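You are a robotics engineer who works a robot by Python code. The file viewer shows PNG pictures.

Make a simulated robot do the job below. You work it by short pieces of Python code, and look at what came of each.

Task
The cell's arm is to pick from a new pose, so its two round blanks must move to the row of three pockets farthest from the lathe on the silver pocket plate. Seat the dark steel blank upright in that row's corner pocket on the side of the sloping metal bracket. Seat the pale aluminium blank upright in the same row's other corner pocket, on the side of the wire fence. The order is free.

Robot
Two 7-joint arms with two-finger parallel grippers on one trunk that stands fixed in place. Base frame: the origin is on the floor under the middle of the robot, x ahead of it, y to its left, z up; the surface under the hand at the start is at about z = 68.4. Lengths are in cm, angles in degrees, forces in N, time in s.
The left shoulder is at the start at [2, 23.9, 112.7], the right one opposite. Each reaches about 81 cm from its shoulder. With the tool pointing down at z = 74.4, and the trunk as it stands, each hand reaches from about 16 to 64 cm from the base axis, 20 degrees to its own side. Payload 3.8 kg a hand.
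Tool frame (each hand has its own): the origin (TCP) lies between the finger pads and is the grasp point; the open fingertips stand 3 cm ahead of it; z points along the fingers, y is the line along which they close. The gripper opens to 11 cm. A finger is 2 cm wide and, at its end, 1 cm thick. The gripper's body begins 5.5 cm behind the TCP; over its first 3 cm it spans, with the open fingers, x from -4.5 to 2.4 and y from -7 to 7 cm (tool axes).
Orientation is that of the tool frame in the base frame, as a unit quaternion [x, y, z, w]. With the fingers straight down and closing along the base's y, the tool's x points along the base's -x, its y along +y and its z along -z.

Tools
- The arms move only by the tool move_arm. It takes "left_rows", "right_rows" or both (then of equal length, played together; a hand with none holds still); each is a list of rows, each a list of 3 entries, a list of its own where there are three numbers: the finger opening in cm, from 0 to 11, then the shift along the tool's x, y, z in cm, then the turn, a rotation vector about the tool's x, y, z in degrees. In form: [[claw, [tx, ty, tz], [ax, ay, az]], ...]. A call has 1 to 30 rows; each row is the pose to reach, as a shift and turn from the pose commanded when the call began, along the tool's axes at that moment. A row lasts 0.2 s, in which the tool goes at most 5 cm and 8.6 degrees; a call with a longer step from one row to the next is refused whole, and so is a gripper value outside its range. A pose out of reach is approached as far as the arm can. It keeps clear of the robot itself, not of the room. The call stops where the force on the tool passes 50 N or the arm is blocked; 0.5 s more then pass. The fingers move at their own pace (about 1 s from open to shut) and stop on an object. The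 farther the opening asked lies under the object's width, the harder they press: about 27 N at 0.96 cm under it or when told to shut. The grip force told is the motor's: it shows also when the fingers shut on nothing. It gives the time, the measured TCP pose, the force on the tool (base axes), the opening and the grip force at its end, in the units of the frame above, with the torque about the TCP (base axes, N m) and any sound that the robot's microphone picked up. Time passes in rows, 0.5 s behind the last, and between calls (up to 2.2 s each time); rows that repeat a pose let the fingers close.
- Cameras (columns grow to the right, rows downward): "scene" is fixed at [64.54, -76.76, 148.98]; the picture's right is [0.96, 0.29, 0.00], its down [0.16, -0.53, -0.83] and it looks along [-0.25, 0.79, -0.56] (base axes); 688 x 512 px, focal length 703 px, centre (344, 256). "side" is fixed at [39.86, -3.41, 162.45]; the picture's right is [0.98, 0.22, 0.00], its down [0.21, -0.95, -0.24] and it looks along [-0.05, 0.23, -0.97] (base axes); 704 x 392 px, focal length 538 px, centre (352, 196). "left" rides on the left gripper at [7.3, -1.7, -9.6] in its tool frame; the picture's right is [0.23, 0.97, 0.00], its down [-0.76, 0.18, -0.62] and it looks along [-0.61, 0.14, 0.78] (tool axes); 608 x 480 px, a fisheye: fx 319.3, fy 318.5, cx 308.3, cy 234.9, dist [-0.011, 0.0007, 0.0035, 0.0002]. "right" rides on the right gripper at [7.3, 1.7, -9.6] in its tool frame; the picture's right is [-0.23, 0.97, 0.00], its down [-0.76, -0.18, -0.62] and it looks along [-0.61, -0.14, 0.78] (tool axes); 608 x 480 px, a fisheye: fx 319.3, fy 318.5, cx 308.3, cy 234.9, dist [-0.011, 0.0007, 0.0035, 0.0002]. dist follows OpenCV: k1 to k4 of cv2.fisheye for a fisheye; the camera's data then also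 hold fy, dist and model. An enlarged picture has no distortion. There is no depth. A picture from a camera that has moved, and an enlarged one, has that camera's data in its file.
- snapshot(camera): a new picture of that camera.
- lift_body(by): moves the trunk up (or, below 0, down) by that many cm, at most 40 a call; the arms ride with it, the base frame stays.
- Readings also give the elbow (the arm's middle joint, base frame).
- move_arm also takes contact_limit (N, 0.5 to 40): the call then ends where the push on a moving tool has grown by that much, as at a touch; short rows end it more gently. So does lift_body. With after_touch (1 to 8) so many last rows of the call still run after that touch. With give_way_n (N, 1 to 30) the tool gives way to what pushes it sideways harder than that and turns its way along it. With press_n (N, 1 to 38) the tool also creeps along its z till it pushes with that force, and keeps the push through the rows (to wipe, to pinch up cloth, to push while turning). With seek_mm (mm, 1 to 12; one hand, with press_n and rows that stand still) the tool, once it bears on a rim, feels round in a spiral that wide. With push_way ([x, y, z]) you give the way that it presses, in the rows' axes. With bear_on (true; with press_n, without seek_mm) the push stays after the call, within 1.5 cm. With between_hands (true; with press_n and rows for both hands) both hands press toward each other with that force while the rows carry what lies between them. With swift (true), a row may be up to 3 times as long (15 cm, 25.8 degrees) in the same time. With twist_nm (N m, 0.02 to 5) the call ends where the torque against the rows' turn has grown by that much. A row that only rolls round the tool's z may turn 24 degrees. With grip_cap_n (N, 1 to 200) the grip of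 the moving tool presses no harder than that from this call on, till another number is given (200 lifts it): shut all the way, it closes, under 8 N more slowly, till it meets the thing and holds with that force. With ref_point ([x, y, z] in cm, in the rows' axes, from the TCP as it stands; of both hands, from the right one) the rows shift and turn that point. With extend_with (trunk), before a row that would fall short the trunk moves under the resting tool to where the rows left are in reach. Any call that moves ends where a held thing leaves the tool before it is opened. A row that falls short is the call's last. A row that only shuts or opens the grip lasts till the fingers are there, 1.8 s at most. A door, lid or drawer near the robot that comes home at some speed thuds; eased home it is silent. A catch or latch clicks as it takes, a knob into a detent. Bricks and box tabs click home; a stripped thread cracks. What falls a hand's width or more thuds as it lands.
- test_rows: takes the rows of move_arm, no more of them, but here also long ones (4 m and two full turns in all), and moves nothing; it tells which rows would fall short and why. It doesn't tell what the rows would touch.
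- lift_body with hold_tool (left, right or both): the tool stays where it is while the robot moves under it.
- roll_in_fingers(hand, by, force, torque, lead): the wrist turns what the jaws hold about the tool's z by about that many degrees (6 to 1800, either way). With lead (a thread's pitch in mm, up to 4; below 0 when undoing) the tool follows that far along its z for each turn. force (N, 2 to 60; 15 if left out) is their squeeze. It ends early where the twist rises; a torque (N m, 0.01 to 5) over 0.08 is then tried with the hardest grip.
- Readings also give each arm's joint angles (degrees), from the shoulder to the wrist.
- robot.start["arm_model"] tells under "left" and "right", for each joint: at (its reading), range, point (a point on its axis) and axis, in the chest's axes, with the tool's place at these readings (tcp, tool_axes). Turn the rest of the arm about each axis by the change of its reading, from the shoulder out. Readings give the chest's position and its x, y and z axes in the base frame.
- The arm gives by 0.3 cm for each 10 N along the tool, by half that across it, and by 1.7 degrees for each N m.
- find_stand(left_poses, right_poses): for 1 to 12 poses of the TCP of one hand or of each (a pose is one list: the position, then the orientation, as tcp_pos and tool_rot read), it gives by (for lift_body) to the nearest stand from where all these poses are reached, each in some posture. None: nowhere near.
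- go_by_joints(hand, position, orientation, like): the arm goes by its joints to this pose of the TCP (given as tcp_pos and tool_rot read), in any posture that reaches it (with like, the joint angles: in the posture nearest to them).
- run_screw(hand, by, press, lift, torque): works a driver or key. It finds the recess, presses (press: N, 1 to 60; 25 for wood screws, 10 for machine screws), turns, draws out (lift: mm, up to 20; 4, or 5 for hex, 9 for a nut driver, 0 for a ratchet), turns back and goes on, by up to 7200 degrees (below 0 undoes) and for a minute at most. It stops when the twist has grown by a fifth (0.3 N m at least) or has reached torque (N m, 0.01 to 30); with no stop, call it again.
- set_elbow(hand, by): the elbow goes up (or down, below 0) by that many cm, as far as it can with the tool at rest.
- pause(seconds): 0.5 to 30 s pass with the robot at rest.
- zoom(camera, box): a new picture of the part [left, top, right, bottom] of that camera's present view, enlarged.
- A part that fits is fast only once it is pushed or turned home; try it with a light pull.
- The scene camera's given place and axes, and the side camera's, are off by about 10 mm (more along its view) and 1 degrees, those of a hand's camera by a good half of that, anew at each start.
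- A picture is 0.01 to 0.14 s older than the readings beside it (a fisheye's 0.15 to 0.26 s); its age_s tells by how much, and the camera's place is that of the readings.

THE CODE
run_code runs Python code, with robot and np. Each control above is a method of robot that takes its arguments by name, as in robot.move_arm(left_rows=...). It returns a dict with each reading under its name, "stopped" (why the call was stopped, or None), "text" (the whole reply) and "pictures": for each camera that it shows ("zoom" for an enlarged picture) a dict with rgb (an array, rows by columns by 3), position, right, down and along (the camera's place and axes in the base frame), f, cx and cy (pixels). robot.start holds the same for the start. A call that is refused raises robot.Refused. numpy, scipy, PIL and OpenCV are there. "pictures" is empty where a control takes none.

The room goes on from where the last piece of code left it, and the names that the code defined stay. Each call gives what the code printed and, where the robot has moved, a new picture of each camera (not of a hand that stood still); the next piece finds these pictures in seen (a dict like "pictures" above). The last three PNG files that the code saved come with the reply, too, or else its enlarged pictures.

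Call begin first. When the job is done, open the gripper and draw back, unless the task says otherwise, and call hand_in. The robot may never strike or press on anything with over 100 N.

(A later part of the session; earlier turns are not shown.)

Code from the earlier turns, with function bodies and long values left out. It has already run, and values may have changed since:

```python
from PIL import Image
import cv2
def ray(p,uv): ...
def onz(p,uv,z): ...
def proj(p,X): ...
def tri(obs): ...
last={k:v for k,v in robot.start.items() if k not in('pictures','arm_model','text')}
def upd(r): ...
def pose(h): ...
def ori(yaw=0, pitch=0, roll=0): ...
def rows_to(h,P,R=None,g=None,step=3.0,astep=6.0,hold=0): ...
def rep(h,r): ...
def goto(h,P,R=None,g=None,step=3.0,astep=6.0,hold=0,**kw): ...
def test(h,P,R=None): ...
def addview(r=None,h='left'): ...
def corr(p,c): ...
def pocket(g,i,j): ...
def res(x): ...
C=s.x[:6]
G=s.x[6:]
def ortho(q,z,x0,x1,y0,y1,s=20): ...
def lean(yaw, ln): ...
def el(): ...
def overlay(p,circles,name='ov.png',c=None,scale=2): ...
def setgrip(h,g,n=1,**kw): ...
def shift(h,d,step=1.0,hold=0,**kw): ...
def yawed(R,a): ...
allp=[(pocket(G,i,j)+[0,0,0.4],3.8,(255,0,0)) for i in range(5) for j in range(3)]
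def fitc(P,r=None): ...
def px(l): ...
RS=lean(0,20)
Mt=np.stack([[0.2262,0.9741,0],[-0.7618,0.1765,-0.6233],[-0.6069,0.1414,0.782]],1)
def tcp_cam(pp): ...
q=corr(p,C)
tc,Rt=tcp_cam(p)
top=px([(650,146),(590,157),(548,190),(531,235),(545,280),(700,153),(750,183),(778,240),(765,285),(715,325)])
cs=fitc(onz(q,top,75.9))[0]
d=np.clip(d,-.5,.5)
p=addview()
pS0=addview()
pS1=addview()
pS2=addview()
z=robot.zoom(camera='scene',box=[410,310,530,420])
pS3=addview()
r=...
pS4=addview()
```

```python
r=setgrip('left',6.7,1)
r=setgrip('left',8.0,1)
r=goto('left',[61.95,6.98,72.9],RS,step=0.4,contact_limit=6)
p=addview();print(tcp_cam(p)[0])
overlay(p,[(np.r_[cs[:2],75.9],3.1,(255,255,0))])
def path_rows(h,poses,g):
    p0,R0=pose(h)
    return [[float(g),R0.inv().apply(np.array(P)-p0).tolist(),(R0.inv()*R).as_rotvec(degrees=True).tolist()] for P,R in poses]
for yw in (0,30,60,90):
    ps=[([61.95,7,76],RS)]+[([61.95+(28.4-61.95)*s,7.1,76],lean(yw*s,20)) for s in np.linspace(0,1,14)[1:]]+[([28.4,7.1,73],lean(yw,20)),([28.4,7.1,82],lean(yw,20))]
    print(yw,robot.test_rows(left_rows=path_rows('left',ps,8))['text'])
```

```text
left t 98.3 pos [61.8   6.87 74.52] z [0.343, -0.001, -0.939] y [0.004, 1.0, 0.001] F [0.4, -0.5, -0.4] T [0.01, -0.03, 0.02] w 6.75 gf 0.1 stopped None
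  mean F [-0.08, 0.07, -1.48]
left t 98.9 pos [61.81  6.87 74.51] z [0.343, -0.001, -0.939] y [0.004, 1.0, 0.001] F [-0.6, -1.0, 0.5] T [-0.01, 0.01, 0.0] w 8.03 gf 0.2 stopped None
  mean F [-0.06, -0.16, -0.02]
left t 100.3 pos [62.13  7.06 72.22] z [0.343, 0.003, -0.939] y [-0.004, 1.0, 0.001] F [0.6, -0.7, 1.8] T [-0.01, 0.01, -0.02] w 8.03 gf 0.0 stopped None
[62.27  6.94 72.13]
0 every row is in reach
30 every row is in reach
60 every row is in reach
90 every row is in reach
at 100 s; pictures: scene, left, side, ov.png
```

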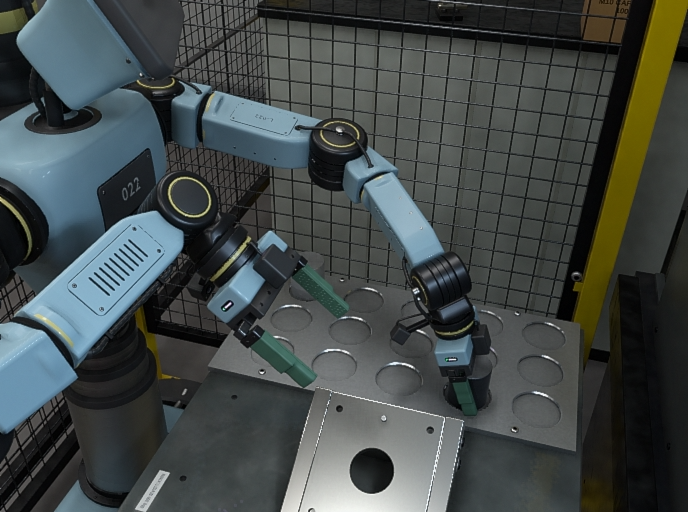

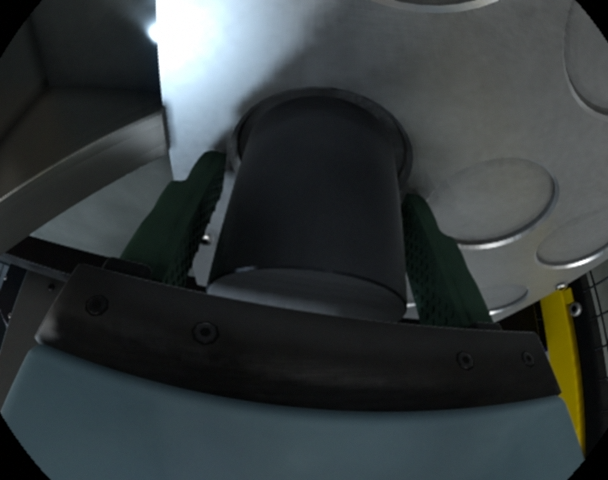

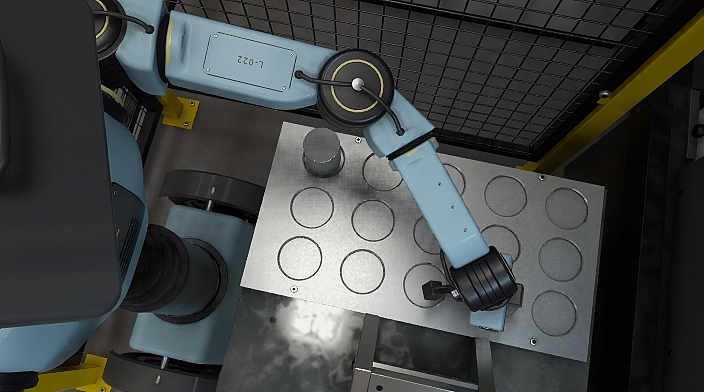

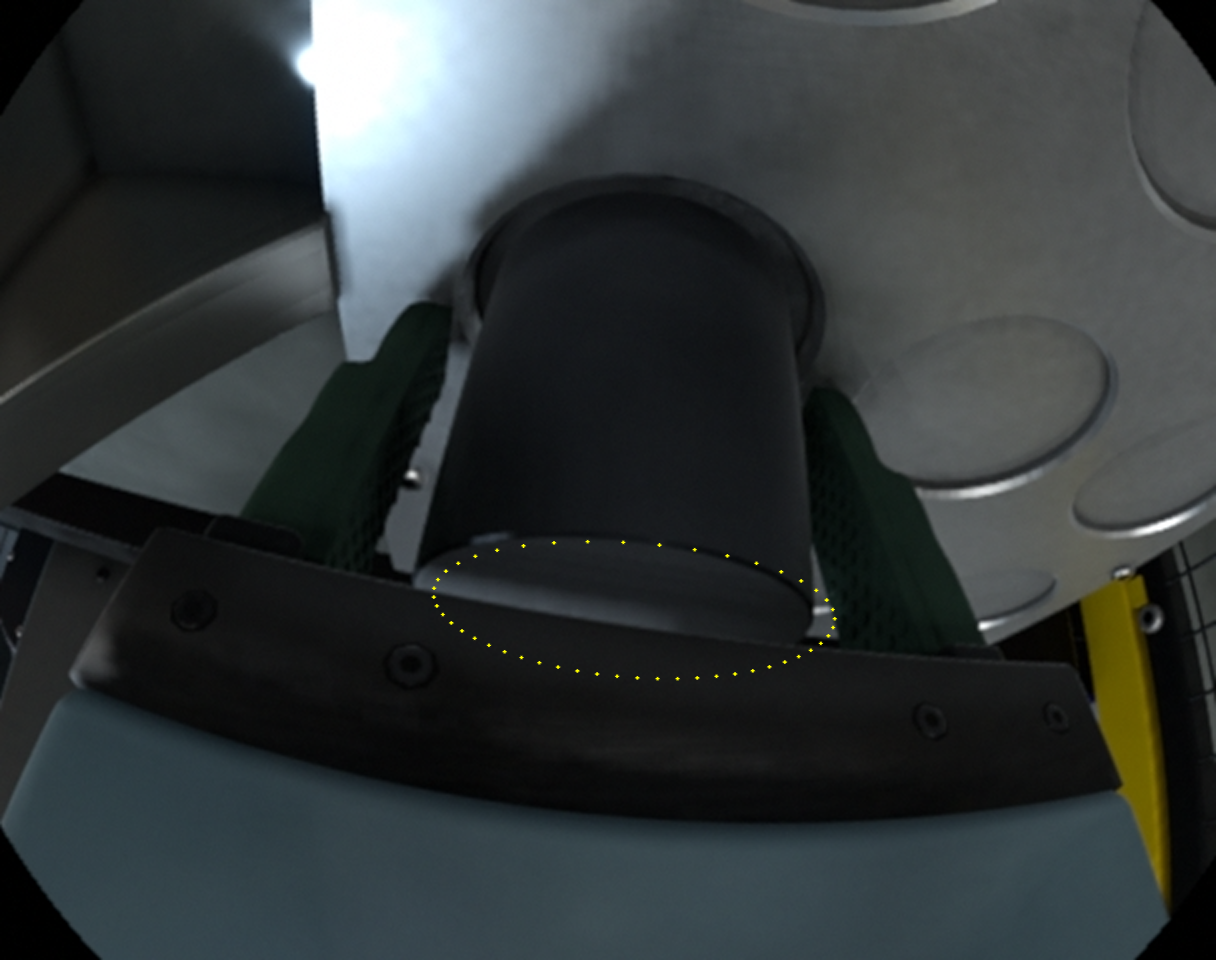

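```python
r=shift('left',[-0.1,0,0.6],step=0.3)
r=upd(robot.pause(seconds=2));rep('left',r);print(r['left_mean force'])
p=addview();print(tcp_cam(p)[0])
overlay(p,[(np.r_[cs[:2],75.9],3.1,(255,255,0))])
z=robot.zoom(camera='scene',box=[410,310,530,420])
Image.fromarray(z['pictures']['zoom']['rgb']).save('z.png')
```

```text
left t 101.0 pos [62.13  7.1  72.59] z [0.339, 0.0, -0.941] y [-0.002, 1.0, -0.0] F [0.4, -0.4, -0.4] T [-0.01, -0.01, 0.02] w 8.03 gf 0.0 stopped None
left t 103.0 pos [62.13  7.08 72.58] z [0.339, 0.0, -0.941] y [-0.002, 1.0, -0.0] F [0.1, -1.1, -0.5] T [0.02, 0.04, 0.0] w 8.03 gf 0.1 stopped None
[-0.07, 0.12, 0.05]
[62.2   7.12 72.45]
at 103 s; pictures: scene, left, side, ov.png, z.png
```

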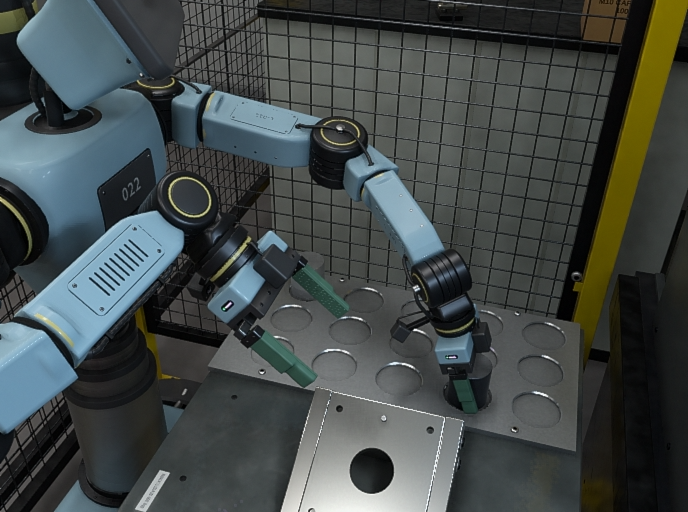

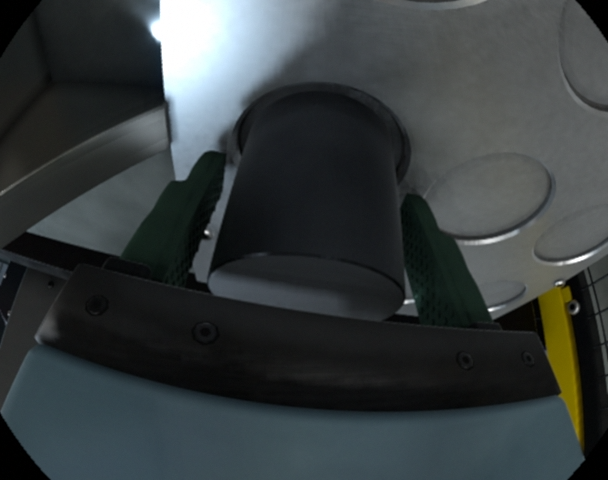

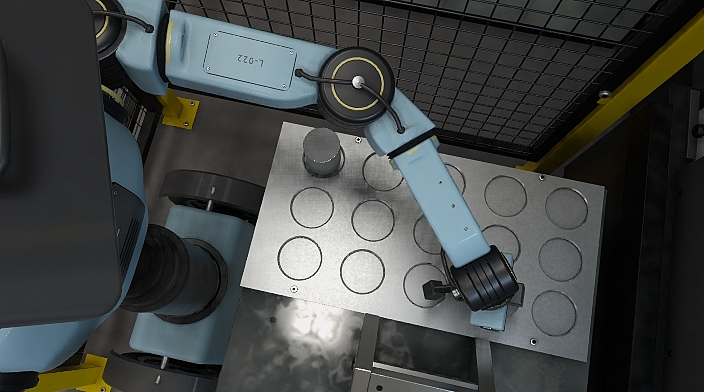

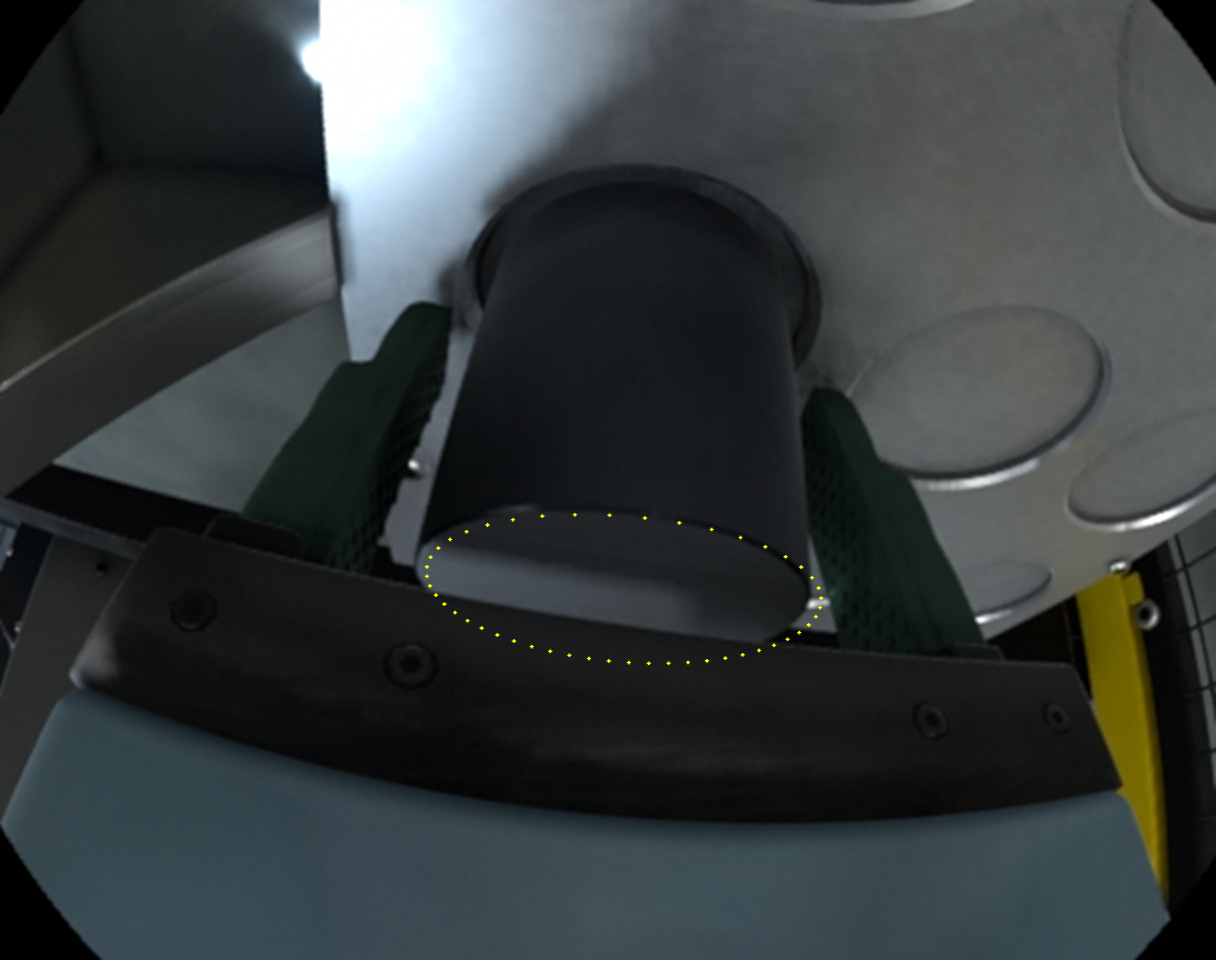

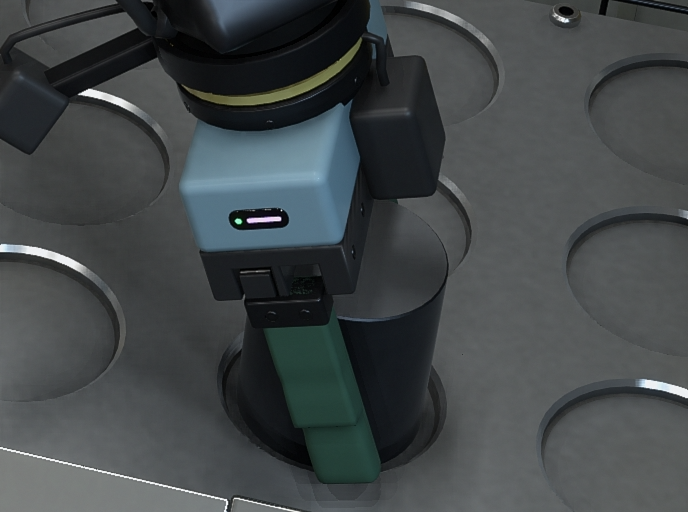

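```python
r=shift('left',[-0.22,-0.15,0.35],step=0.25)
r=setgrip('left',0,3)
graspS=pose('left'); pS0=addview(); P0,Rg=graspS; t0=last['clock']
ss=lambda n:(1-np.cos(np.pi*np.arange(1,n+1)/n))/2
r=upd(robot.move_arm(left_rows=path_rows('left',[(P0+[0,0,4*s],Rg) for s in ss(7)],0)));rep('left',r)
pS1=addview()
def topedge(pp):
    g=cv2.GaussianBlur(pp['rgb'].astype(float).mean(2),(0,0),1)[150:290,300:320].mean(1)
    d=np.diff(g);return 150+int(np.argmax(d)),round(float(d.max()),1)
print('edge',topedge(pS0),topedge(pS1))
ok=(not r['stopped']) and last['left_force'][2]<-14 and last['left_grip_width']>6
if ok:
    P1,R1=pose('left'); T=np.array([28.27,7.22,P1[2]])
    r=upd(robot.move_arm(left_rows=path_rows('left',[(P1+(T-P1)*s,yawed(R1,60*s)) for s in ss(20)],0)));rep('left',r);el()
p=addview();print('edge',topedge(p),'t',last['clock']-t0,tcp_cam(p)[0])
Image.fromarray(np.hstack([x['rgb'][:360,130:500] for x in (pS0,pS1,p)])).resize((1665,540),Image.BICUBIC).save('v.png')
overlay(p,allp)
z=robot.zoom(camera='scene',box=[220,280,330,380])
Image.fromarray(z['pictures']['zoom']['rgb']).save('z.png')
```

```text
left t 103.7 pos [61.93  7.05 73.01] z [0.339, 0.0, -0.941] y [-0.002, 1.0, -0.0] F [0.6, 0.3, -0.2] T [0.05, 0.02, -0.04] w 8.03 gf 0.0 stopped None
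left t 104.9 pos [61.91  7.04 73.01] z [0.339, 0.0, -0.941] y [-0.002, 1.0, -0.0] F [-0.2, 0.6, 0.2] T [0.02, 0.0, 0.03] w 6.33 gf 27.1 stopped None
  mean F [-0.07, -0.04, -0.38]
left t 107.4 pos [61.8   6.95 77.11] z [0.337, 0.0, -0.941] y [-0.002, 1.0, -0.0] F [-0.1, 0.0, -16.7] T [-0.01, 0.0, -0.02] w 6.33 gf 27.5 stopped None
edge (270, 3.8) (266, 4.6)
left t 112.4 pos [28.31  7.24 76.84] z [0.175, 0.289, -0.941] y [-0.864, 0.504, -0.006] F [0.7, 0.1, -15.9] T [0.02, 0.02, -0.01] w 6.33 gf 26.8 stopped None
  elbow [33.77, 29.25, 101.34] joints [89.3, 15.1, -105.4, 127.5, -102.7, 97.7, -6.5] chest [0.13, 0.02, 102.54]
edge (227, 10.0) t 7.5 [28.28  7.24 76.78]
at 112 s; pictures: scene, left, side, v.png, ov.png, z.png
```

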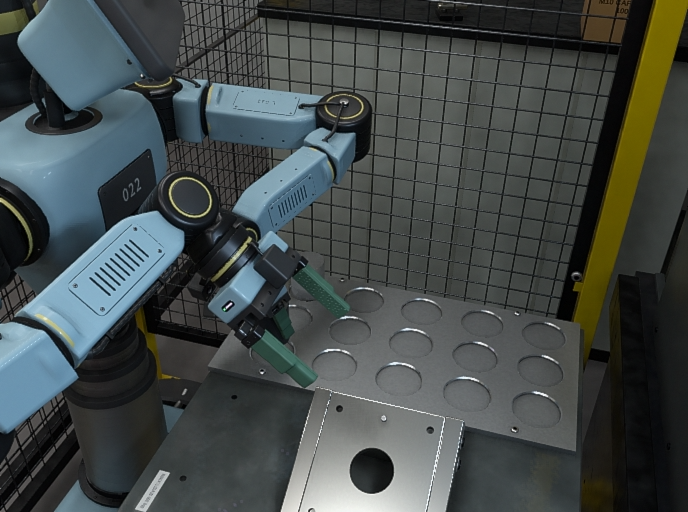

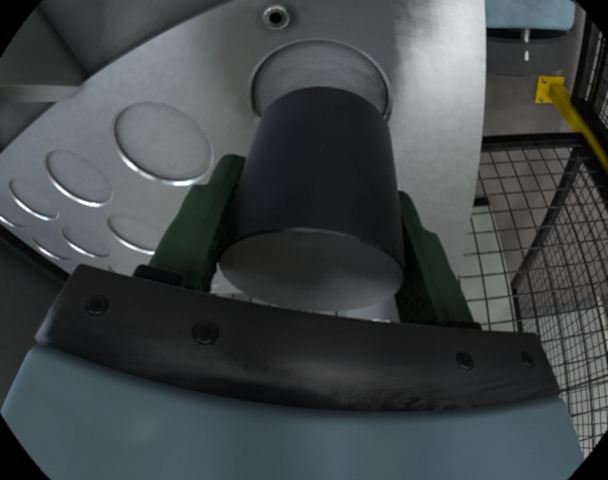

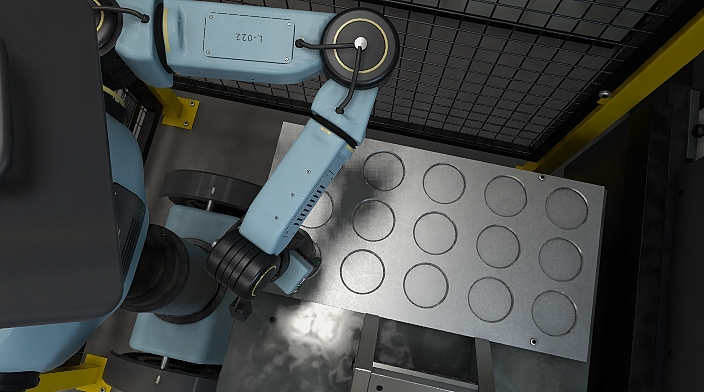

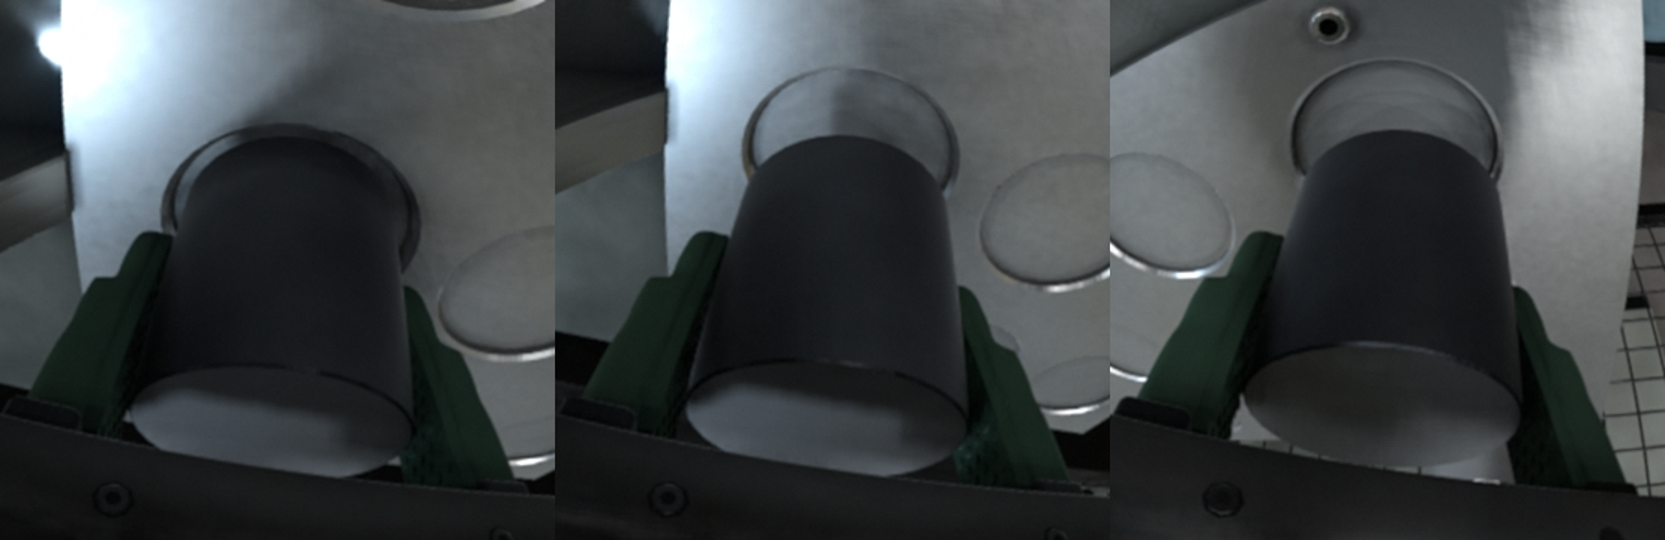

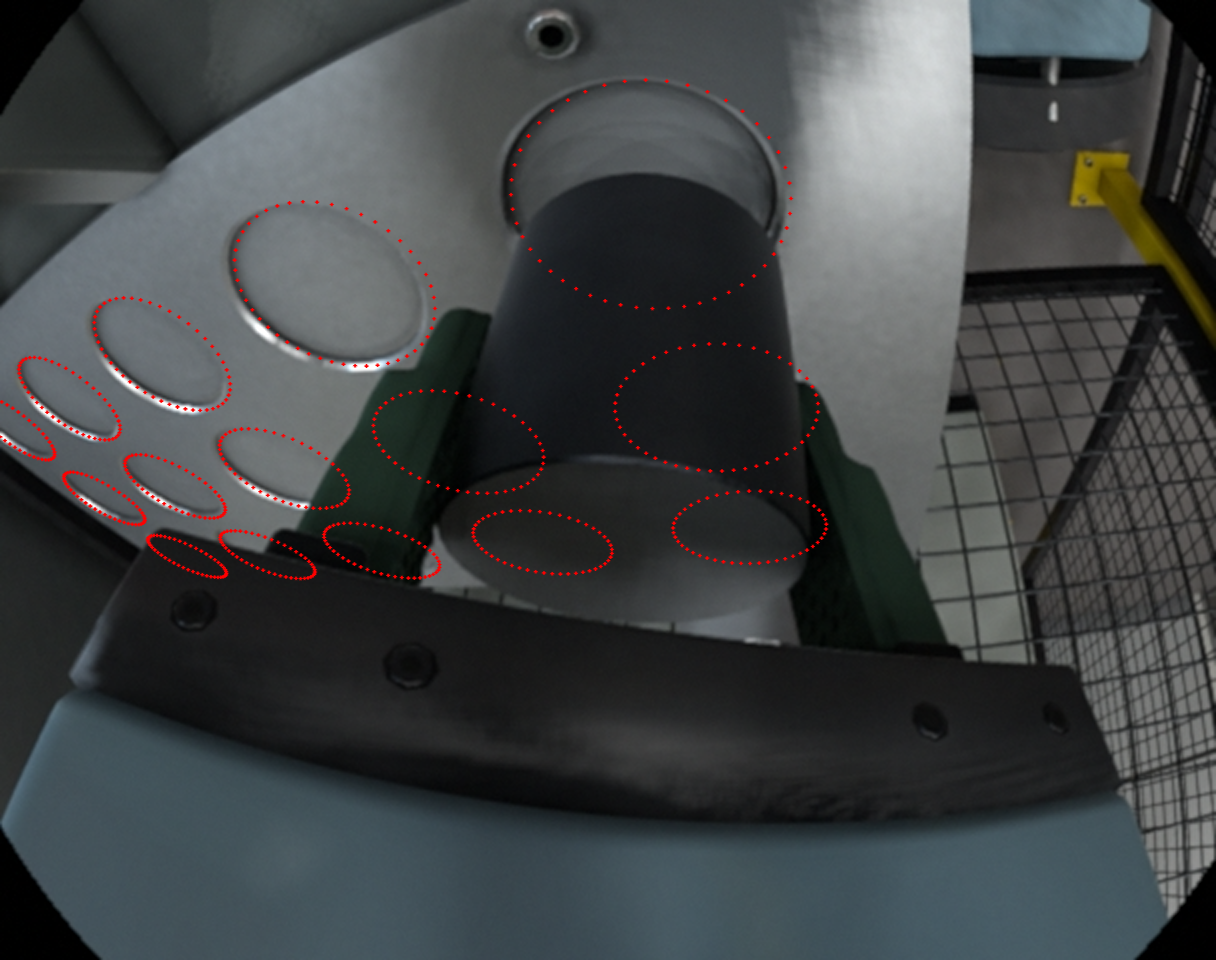

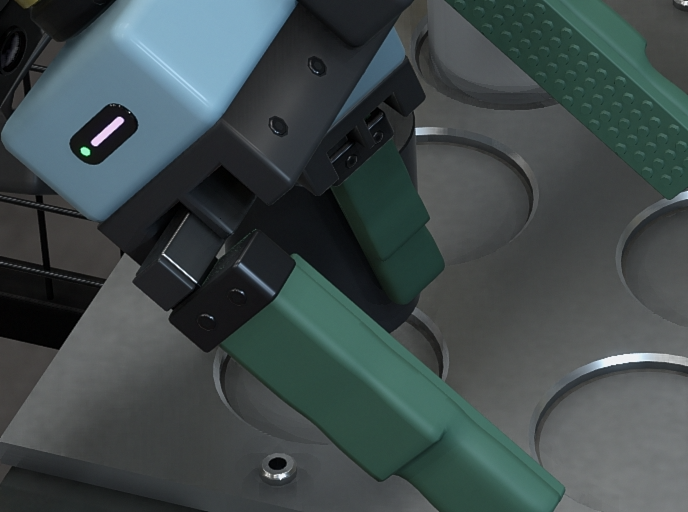

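```python
q=corr(p,C);tc=tcp_cam(p)[0]
rim=px([(640,77),(570,92),(522,130),(501,190),(510,232),(710,95),(762,140),(784,200),(780,235)])
bot=px([(640,173),(590,180),(550,200),(700,186),(745,213),(768,240)])
top=px([(600,458),(500,474),(439,525),(700,474),(790,524),(805,555),(660,621)])
cr=fitc(onz(q,rim,69.0));cb=fitc(onz(q,bot,tc[2]-5.05),3.1);print(cr,cb,tc)
for dz in (2.2,2.35,2.5): print('top',dz,fitc(onz(q,top,tc[2]+dz)))
d=np.clip(cr[0][:2]-cb[0][:2],-.6,.6);print(d)
r=shift('left',[d[0],d[1],-2.1],step=0.35)
p=addview()
Image.fromarray(np.hstack([x['rgb'][:360,130:500] for x in (pS2,p)])).resize((1480,720),Image.BICUBIC).save('v.png')
```

```text
(array([28.59,  7.14,  3.86]), np.float64(0.054819410234942634)) (array([28.45,  7.56,  3.5 ]), np.float64(0.0682040638530137)) [28.28  7.24 76.78]
top 2.2 (array([28.53,  7.81,  3.22]), np.float64(0.053120021462312206))
top 2.35 (array([28.42,  7.51,  3.12]), np.float64(0.05144954194587825))
top 2.5 (array([28.31,  7.2 ,  3.02]), np.float64(0.049779062341660296))
[ 0.14 -0.42]
left t 114.2 pos [28.55  6.82 74.84] z [0.175, 0.289, -0.941] y [-0.864, 0.504, -0.006] F [-0.3, -0.2, -17.2] T [0.0, 0.01, -0.02] w 6.33 gf 26.9 stopped None
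at 114 s; pictures: scene, left, side, v.png
```

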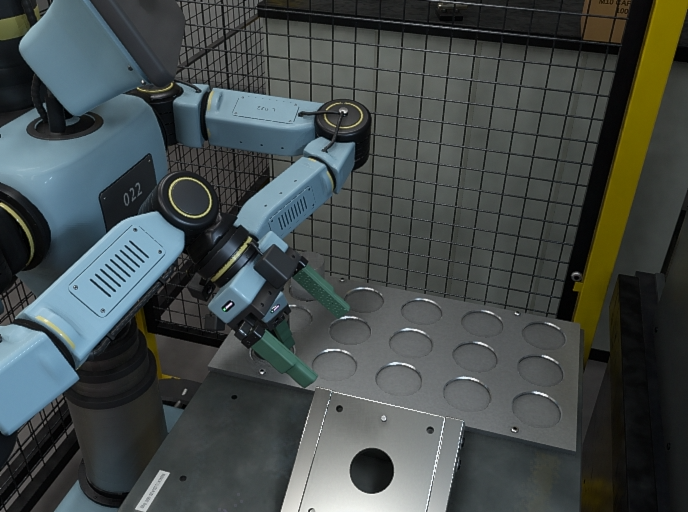

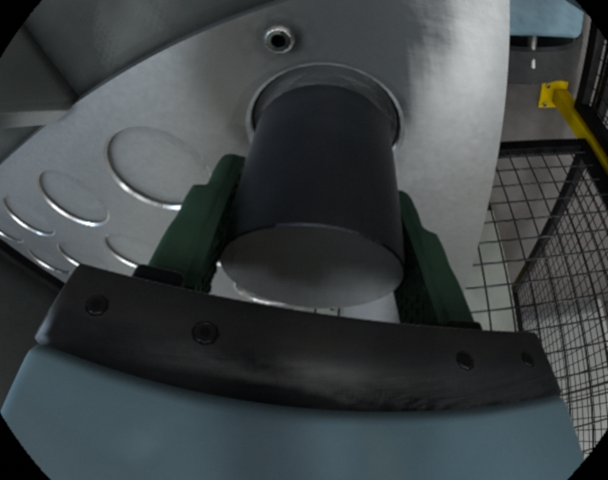

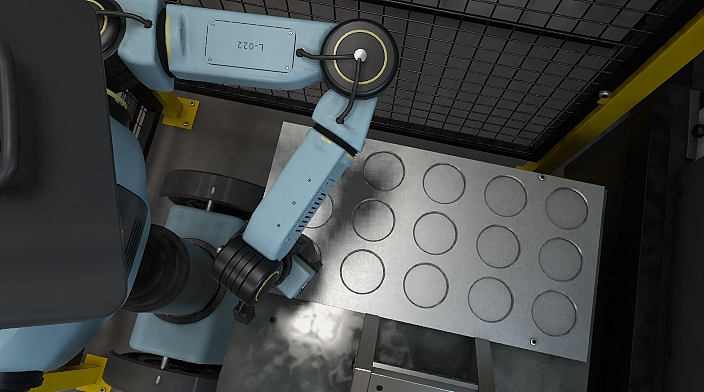

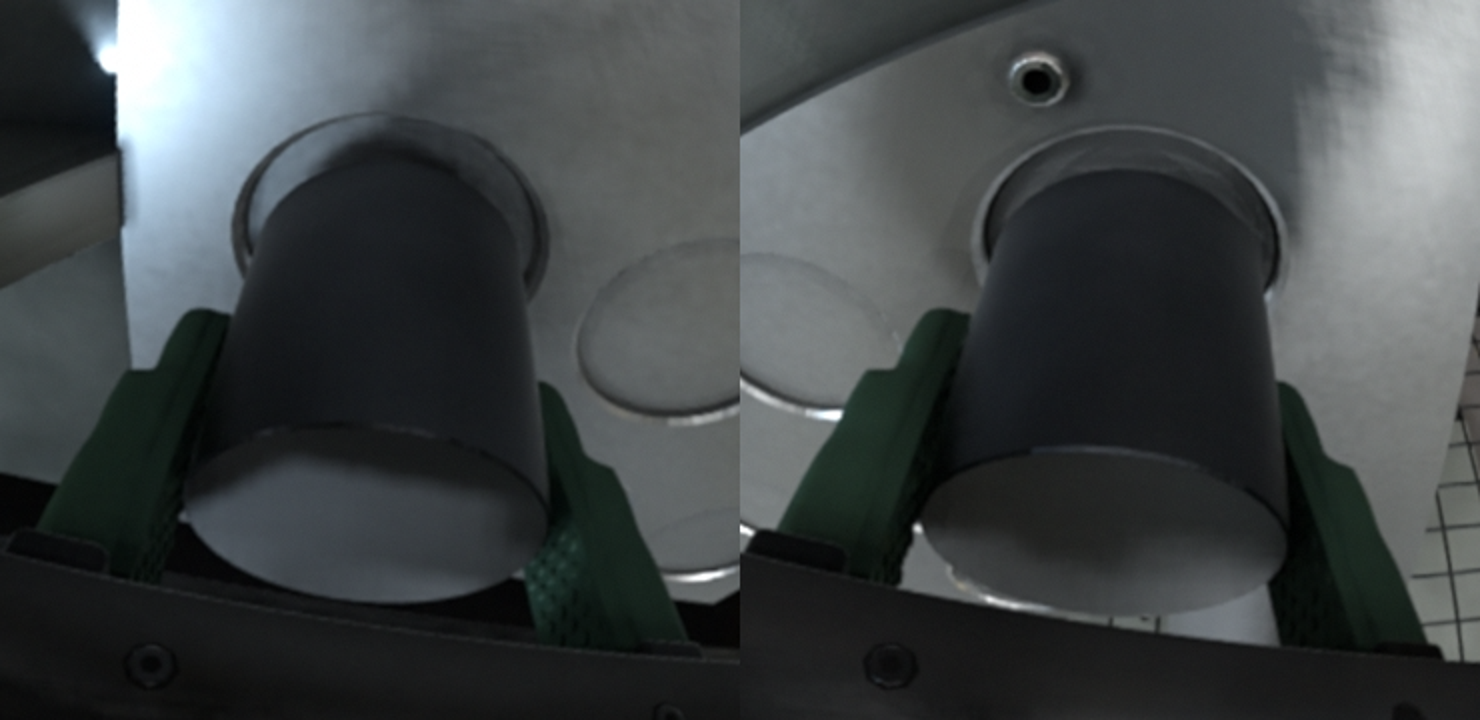

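```python
r=shift('left',[0,0,-1.8],step=0.15,contact_limit=10)
for k in range(6):
    r=shift('left',[0,0,-0.15],step=0.15,hold=2)
    f=r['left_mean force'];print('mean',f)
    if f[2]>-3: break
p=addview()
Image.fromarray(np.hstack([x['rgb'][:360,130:500] for x in (pS4,p)])).resize((1480,720),Image.BICUBIC).save('v.png')
```

```text
left t 116.6 pos [28.58  6.77 73.89] z [0.168, 0.292, -0.941] y [-0.864, 0.503, 0.002] F [-1.4, -0.5, -16.3] T [0.0, 0.09, 0.01] w 6.33 gf 26.7 stopped stopped in row 9 (left hand): the force on the tool changed by as much as was asked; the commanded pose now lies on the row's line, as far along as the tool got
left t 117.4 pos [28.59  6.77 73.91] z [0.17, 0.292, -0.941] y [-0.868, 0.497, -0.002] F [-1.9, 0.5, -10.1] T [0.06, 0.21, -0.03] w 6.33 gf 26.9 stopped None
mean [-0.77, 1.15, -10.52]
left t 118.3 pos [28.59  6.77 73.91] z [0.171, 0.295, -0.94] y [-0.868, 0.497, -0.002] F [-0.4, 2.6, -3.8] T [-0.06, 0.12, -0.02] w 6.33 gf 26.9 stopped None
mean [-1.3, 1.86, -4.46]
left t 119.2 pos [28.59  6.77 73.91] z [0.171, 0.295, -0.94] y [-0.868, 0.497, -0.002] F [-1.5, 3.8, -0.3] T [-0.04, 0.05, -0.04] w 6.33 gf 26.9 stopped None
mean [-1.89, 2.88, -0.85]
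at 119 s; pictures: scene, left, side, v.png
```

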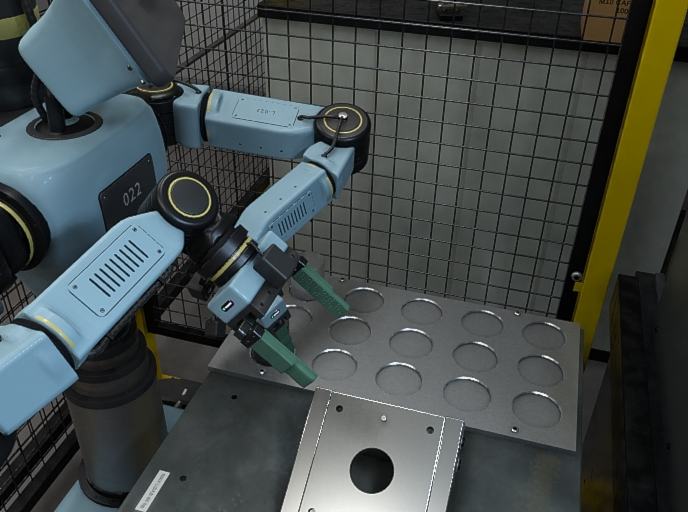

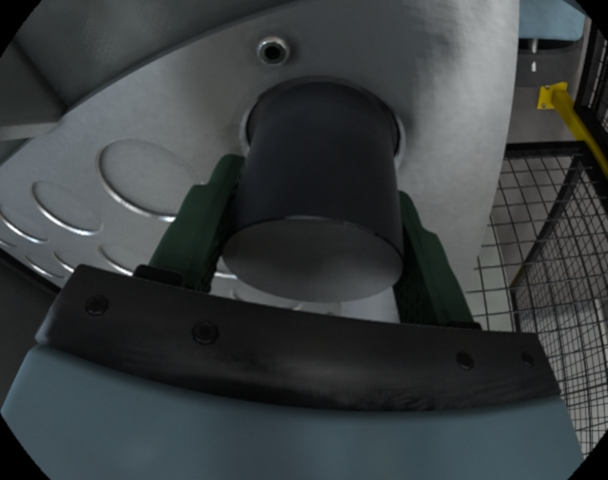

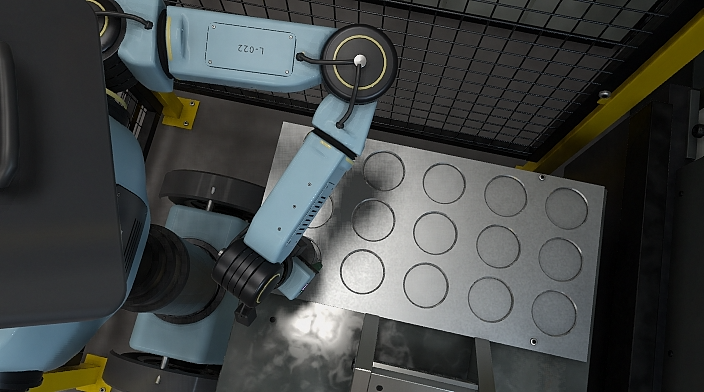

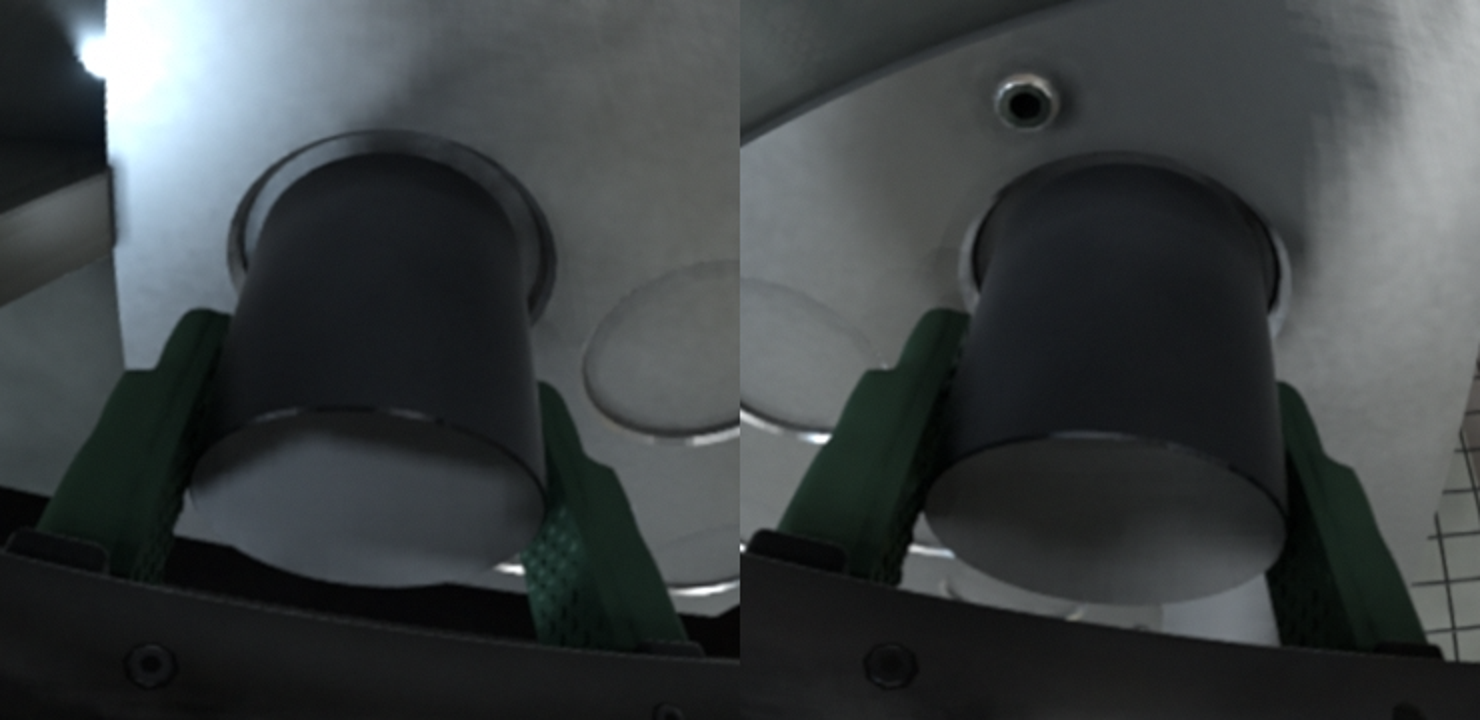

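```python
r=setgrip('left',6.7,2)
r=setgrip('left',9.0,2)
p0,R0=pose('left')
r=goto('left',p0+[0,0,9],R0,step=1.2,contact_limit=6);el()
p=addview()
overlay(p,allp+[(pocket(G,0,j)*[1,1,0]+[0,0,75.9],3.1,(255,255,0)) for j in (0,2)])
```

```text
left t 120.4 pos [28.44  6.73 73.89] z [0.172, 0.293, -0.941] y [-0.868, 0.497, -0.003] F [-0.2, -0.9, 0.7] T [0.05, 0.01, 0.01] w 6.73 gf 0.1 stopped None
  mean F [0.11, -0.11, -4.22]
left t 121.1 pos [28.45  6.73 73.83] z [0.171, 0.295, -0.94] y [-0.868, 0.497, -0.002] F [0.0, -0.6, -0.4] T [-0.02, -0.01, -0.04] w 9.03 gf 0.1 stopped None
  mean F [0.08, 0.11, 0.03]
left t 125.1 pos [28.44  6.72 82.44] z [0.172, 0.293, -0.941] y [-0.868, 0.497, -0.003] F [0.6, 0.0, -0.7] T [0.0, -0.01, -0.03] w 9.03 gf 0.0 stopped None
  elbow [33.47, 29.31, 106.29] joints [99.4, 14.7, -100.7, 128.2, -90.5, 97.6, -7.3] chest [-0.01, 0.05, 101.7]
at 125 s; pictures: scene, left, side, ov.png
```

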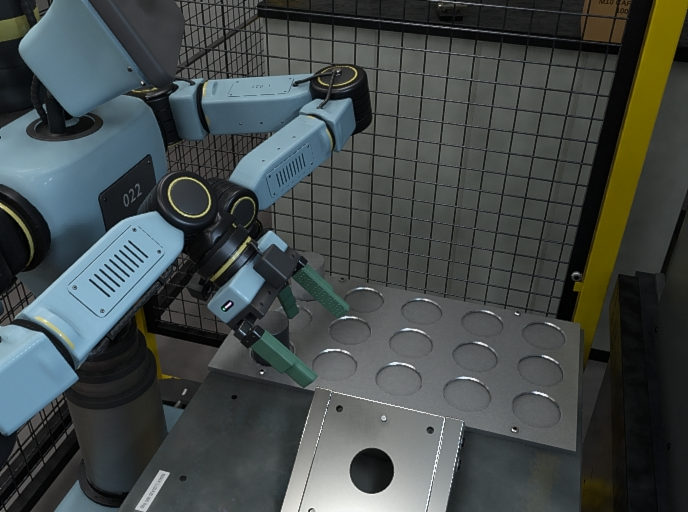

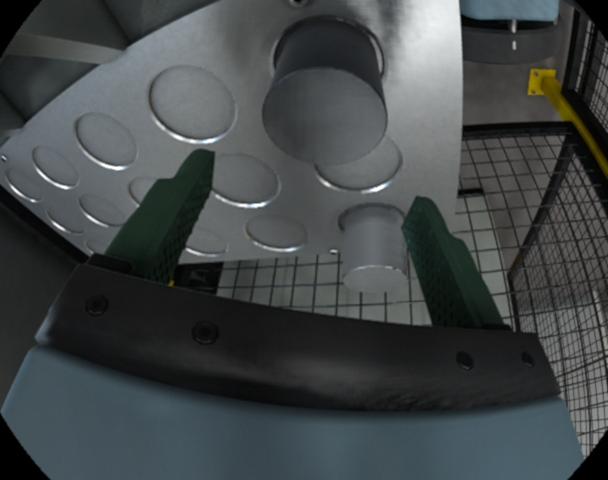

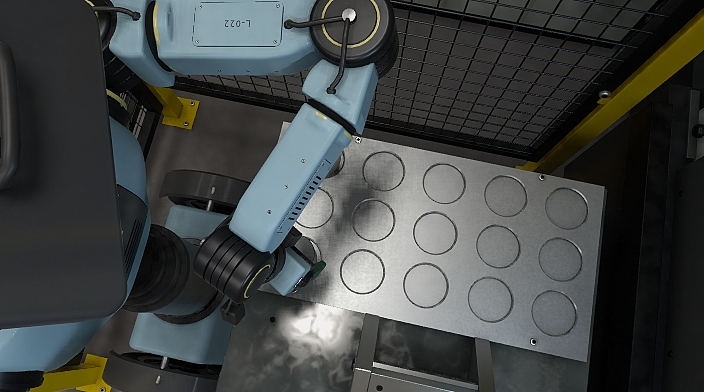

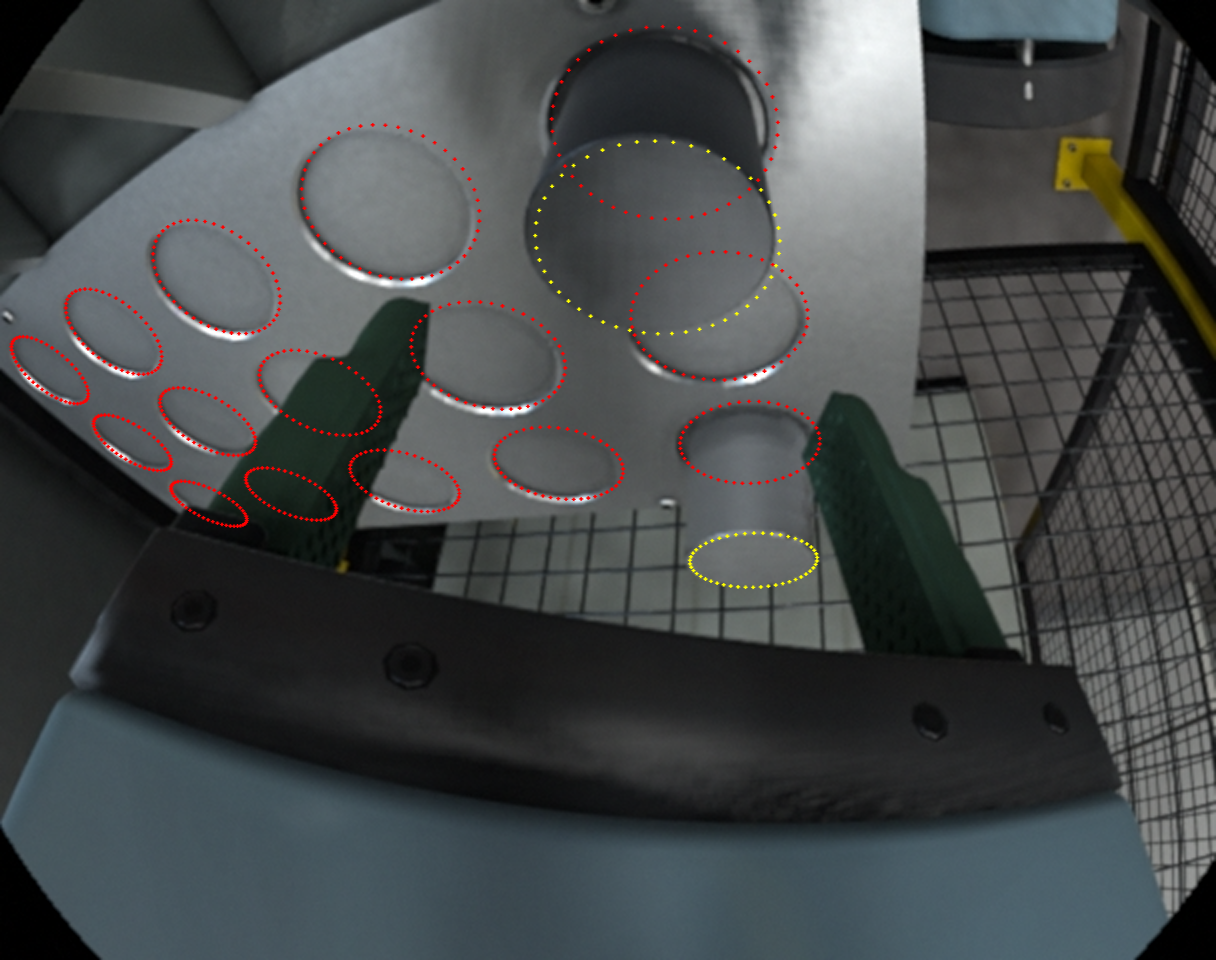

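```python
r=goto('left',[46,13,86],lean(80,10),g=11,step=2.5);el()
r=upd(robot.lift_body(by=18));rep('left',r);el()
zs=[robot.zoom(camera='scene',box=[225,295,325,380]),robot.zoom(camera='scene',box=[260,235,360,315]),robot.zoom(camera='side',box=[240,115,400,300])]
for n,z in enumerate(zs): Image.fromarray(z['pictures']['zoom']['rgb']).save(f'z{n}.png')
```

```text
left t 127.1 pos [45.88 13.24 85.81] z [0.031, 0.168, -0.985] y [-0.983, 0.182, 0.0] F [0.1, 0.4, 0.5] T [0.0, -0.02, 0.02] w 11.0 gf 0.0 stopped None
  elbow [31.29, 36.28, 106.08] joints [99.8, 28.1, -97.7, 96.9, -87.0, 94.3, -32.4] chest [-0.03, 0.09, 101.54]
left t 129.8 pos [ 45.84  13.18 103.82] z [0.034, 0.168, -0.985] y [-0.983, 0.183, -0.003] F [-0.3, 0.4, 0.6] T [0.0, -0.01, 0.01] w 11.0 gf 0.1 stopped None
  elbow [31.31, 36.45, 124.27] joints [99.8, 28.1, -97.9, 97.1, -87.1, 94.1, -32.2] chest [-0.06, 0.04, 119.65]
at 130 s; pictures: scene, right, left, side, z0.png, z1.png, z2.png
```

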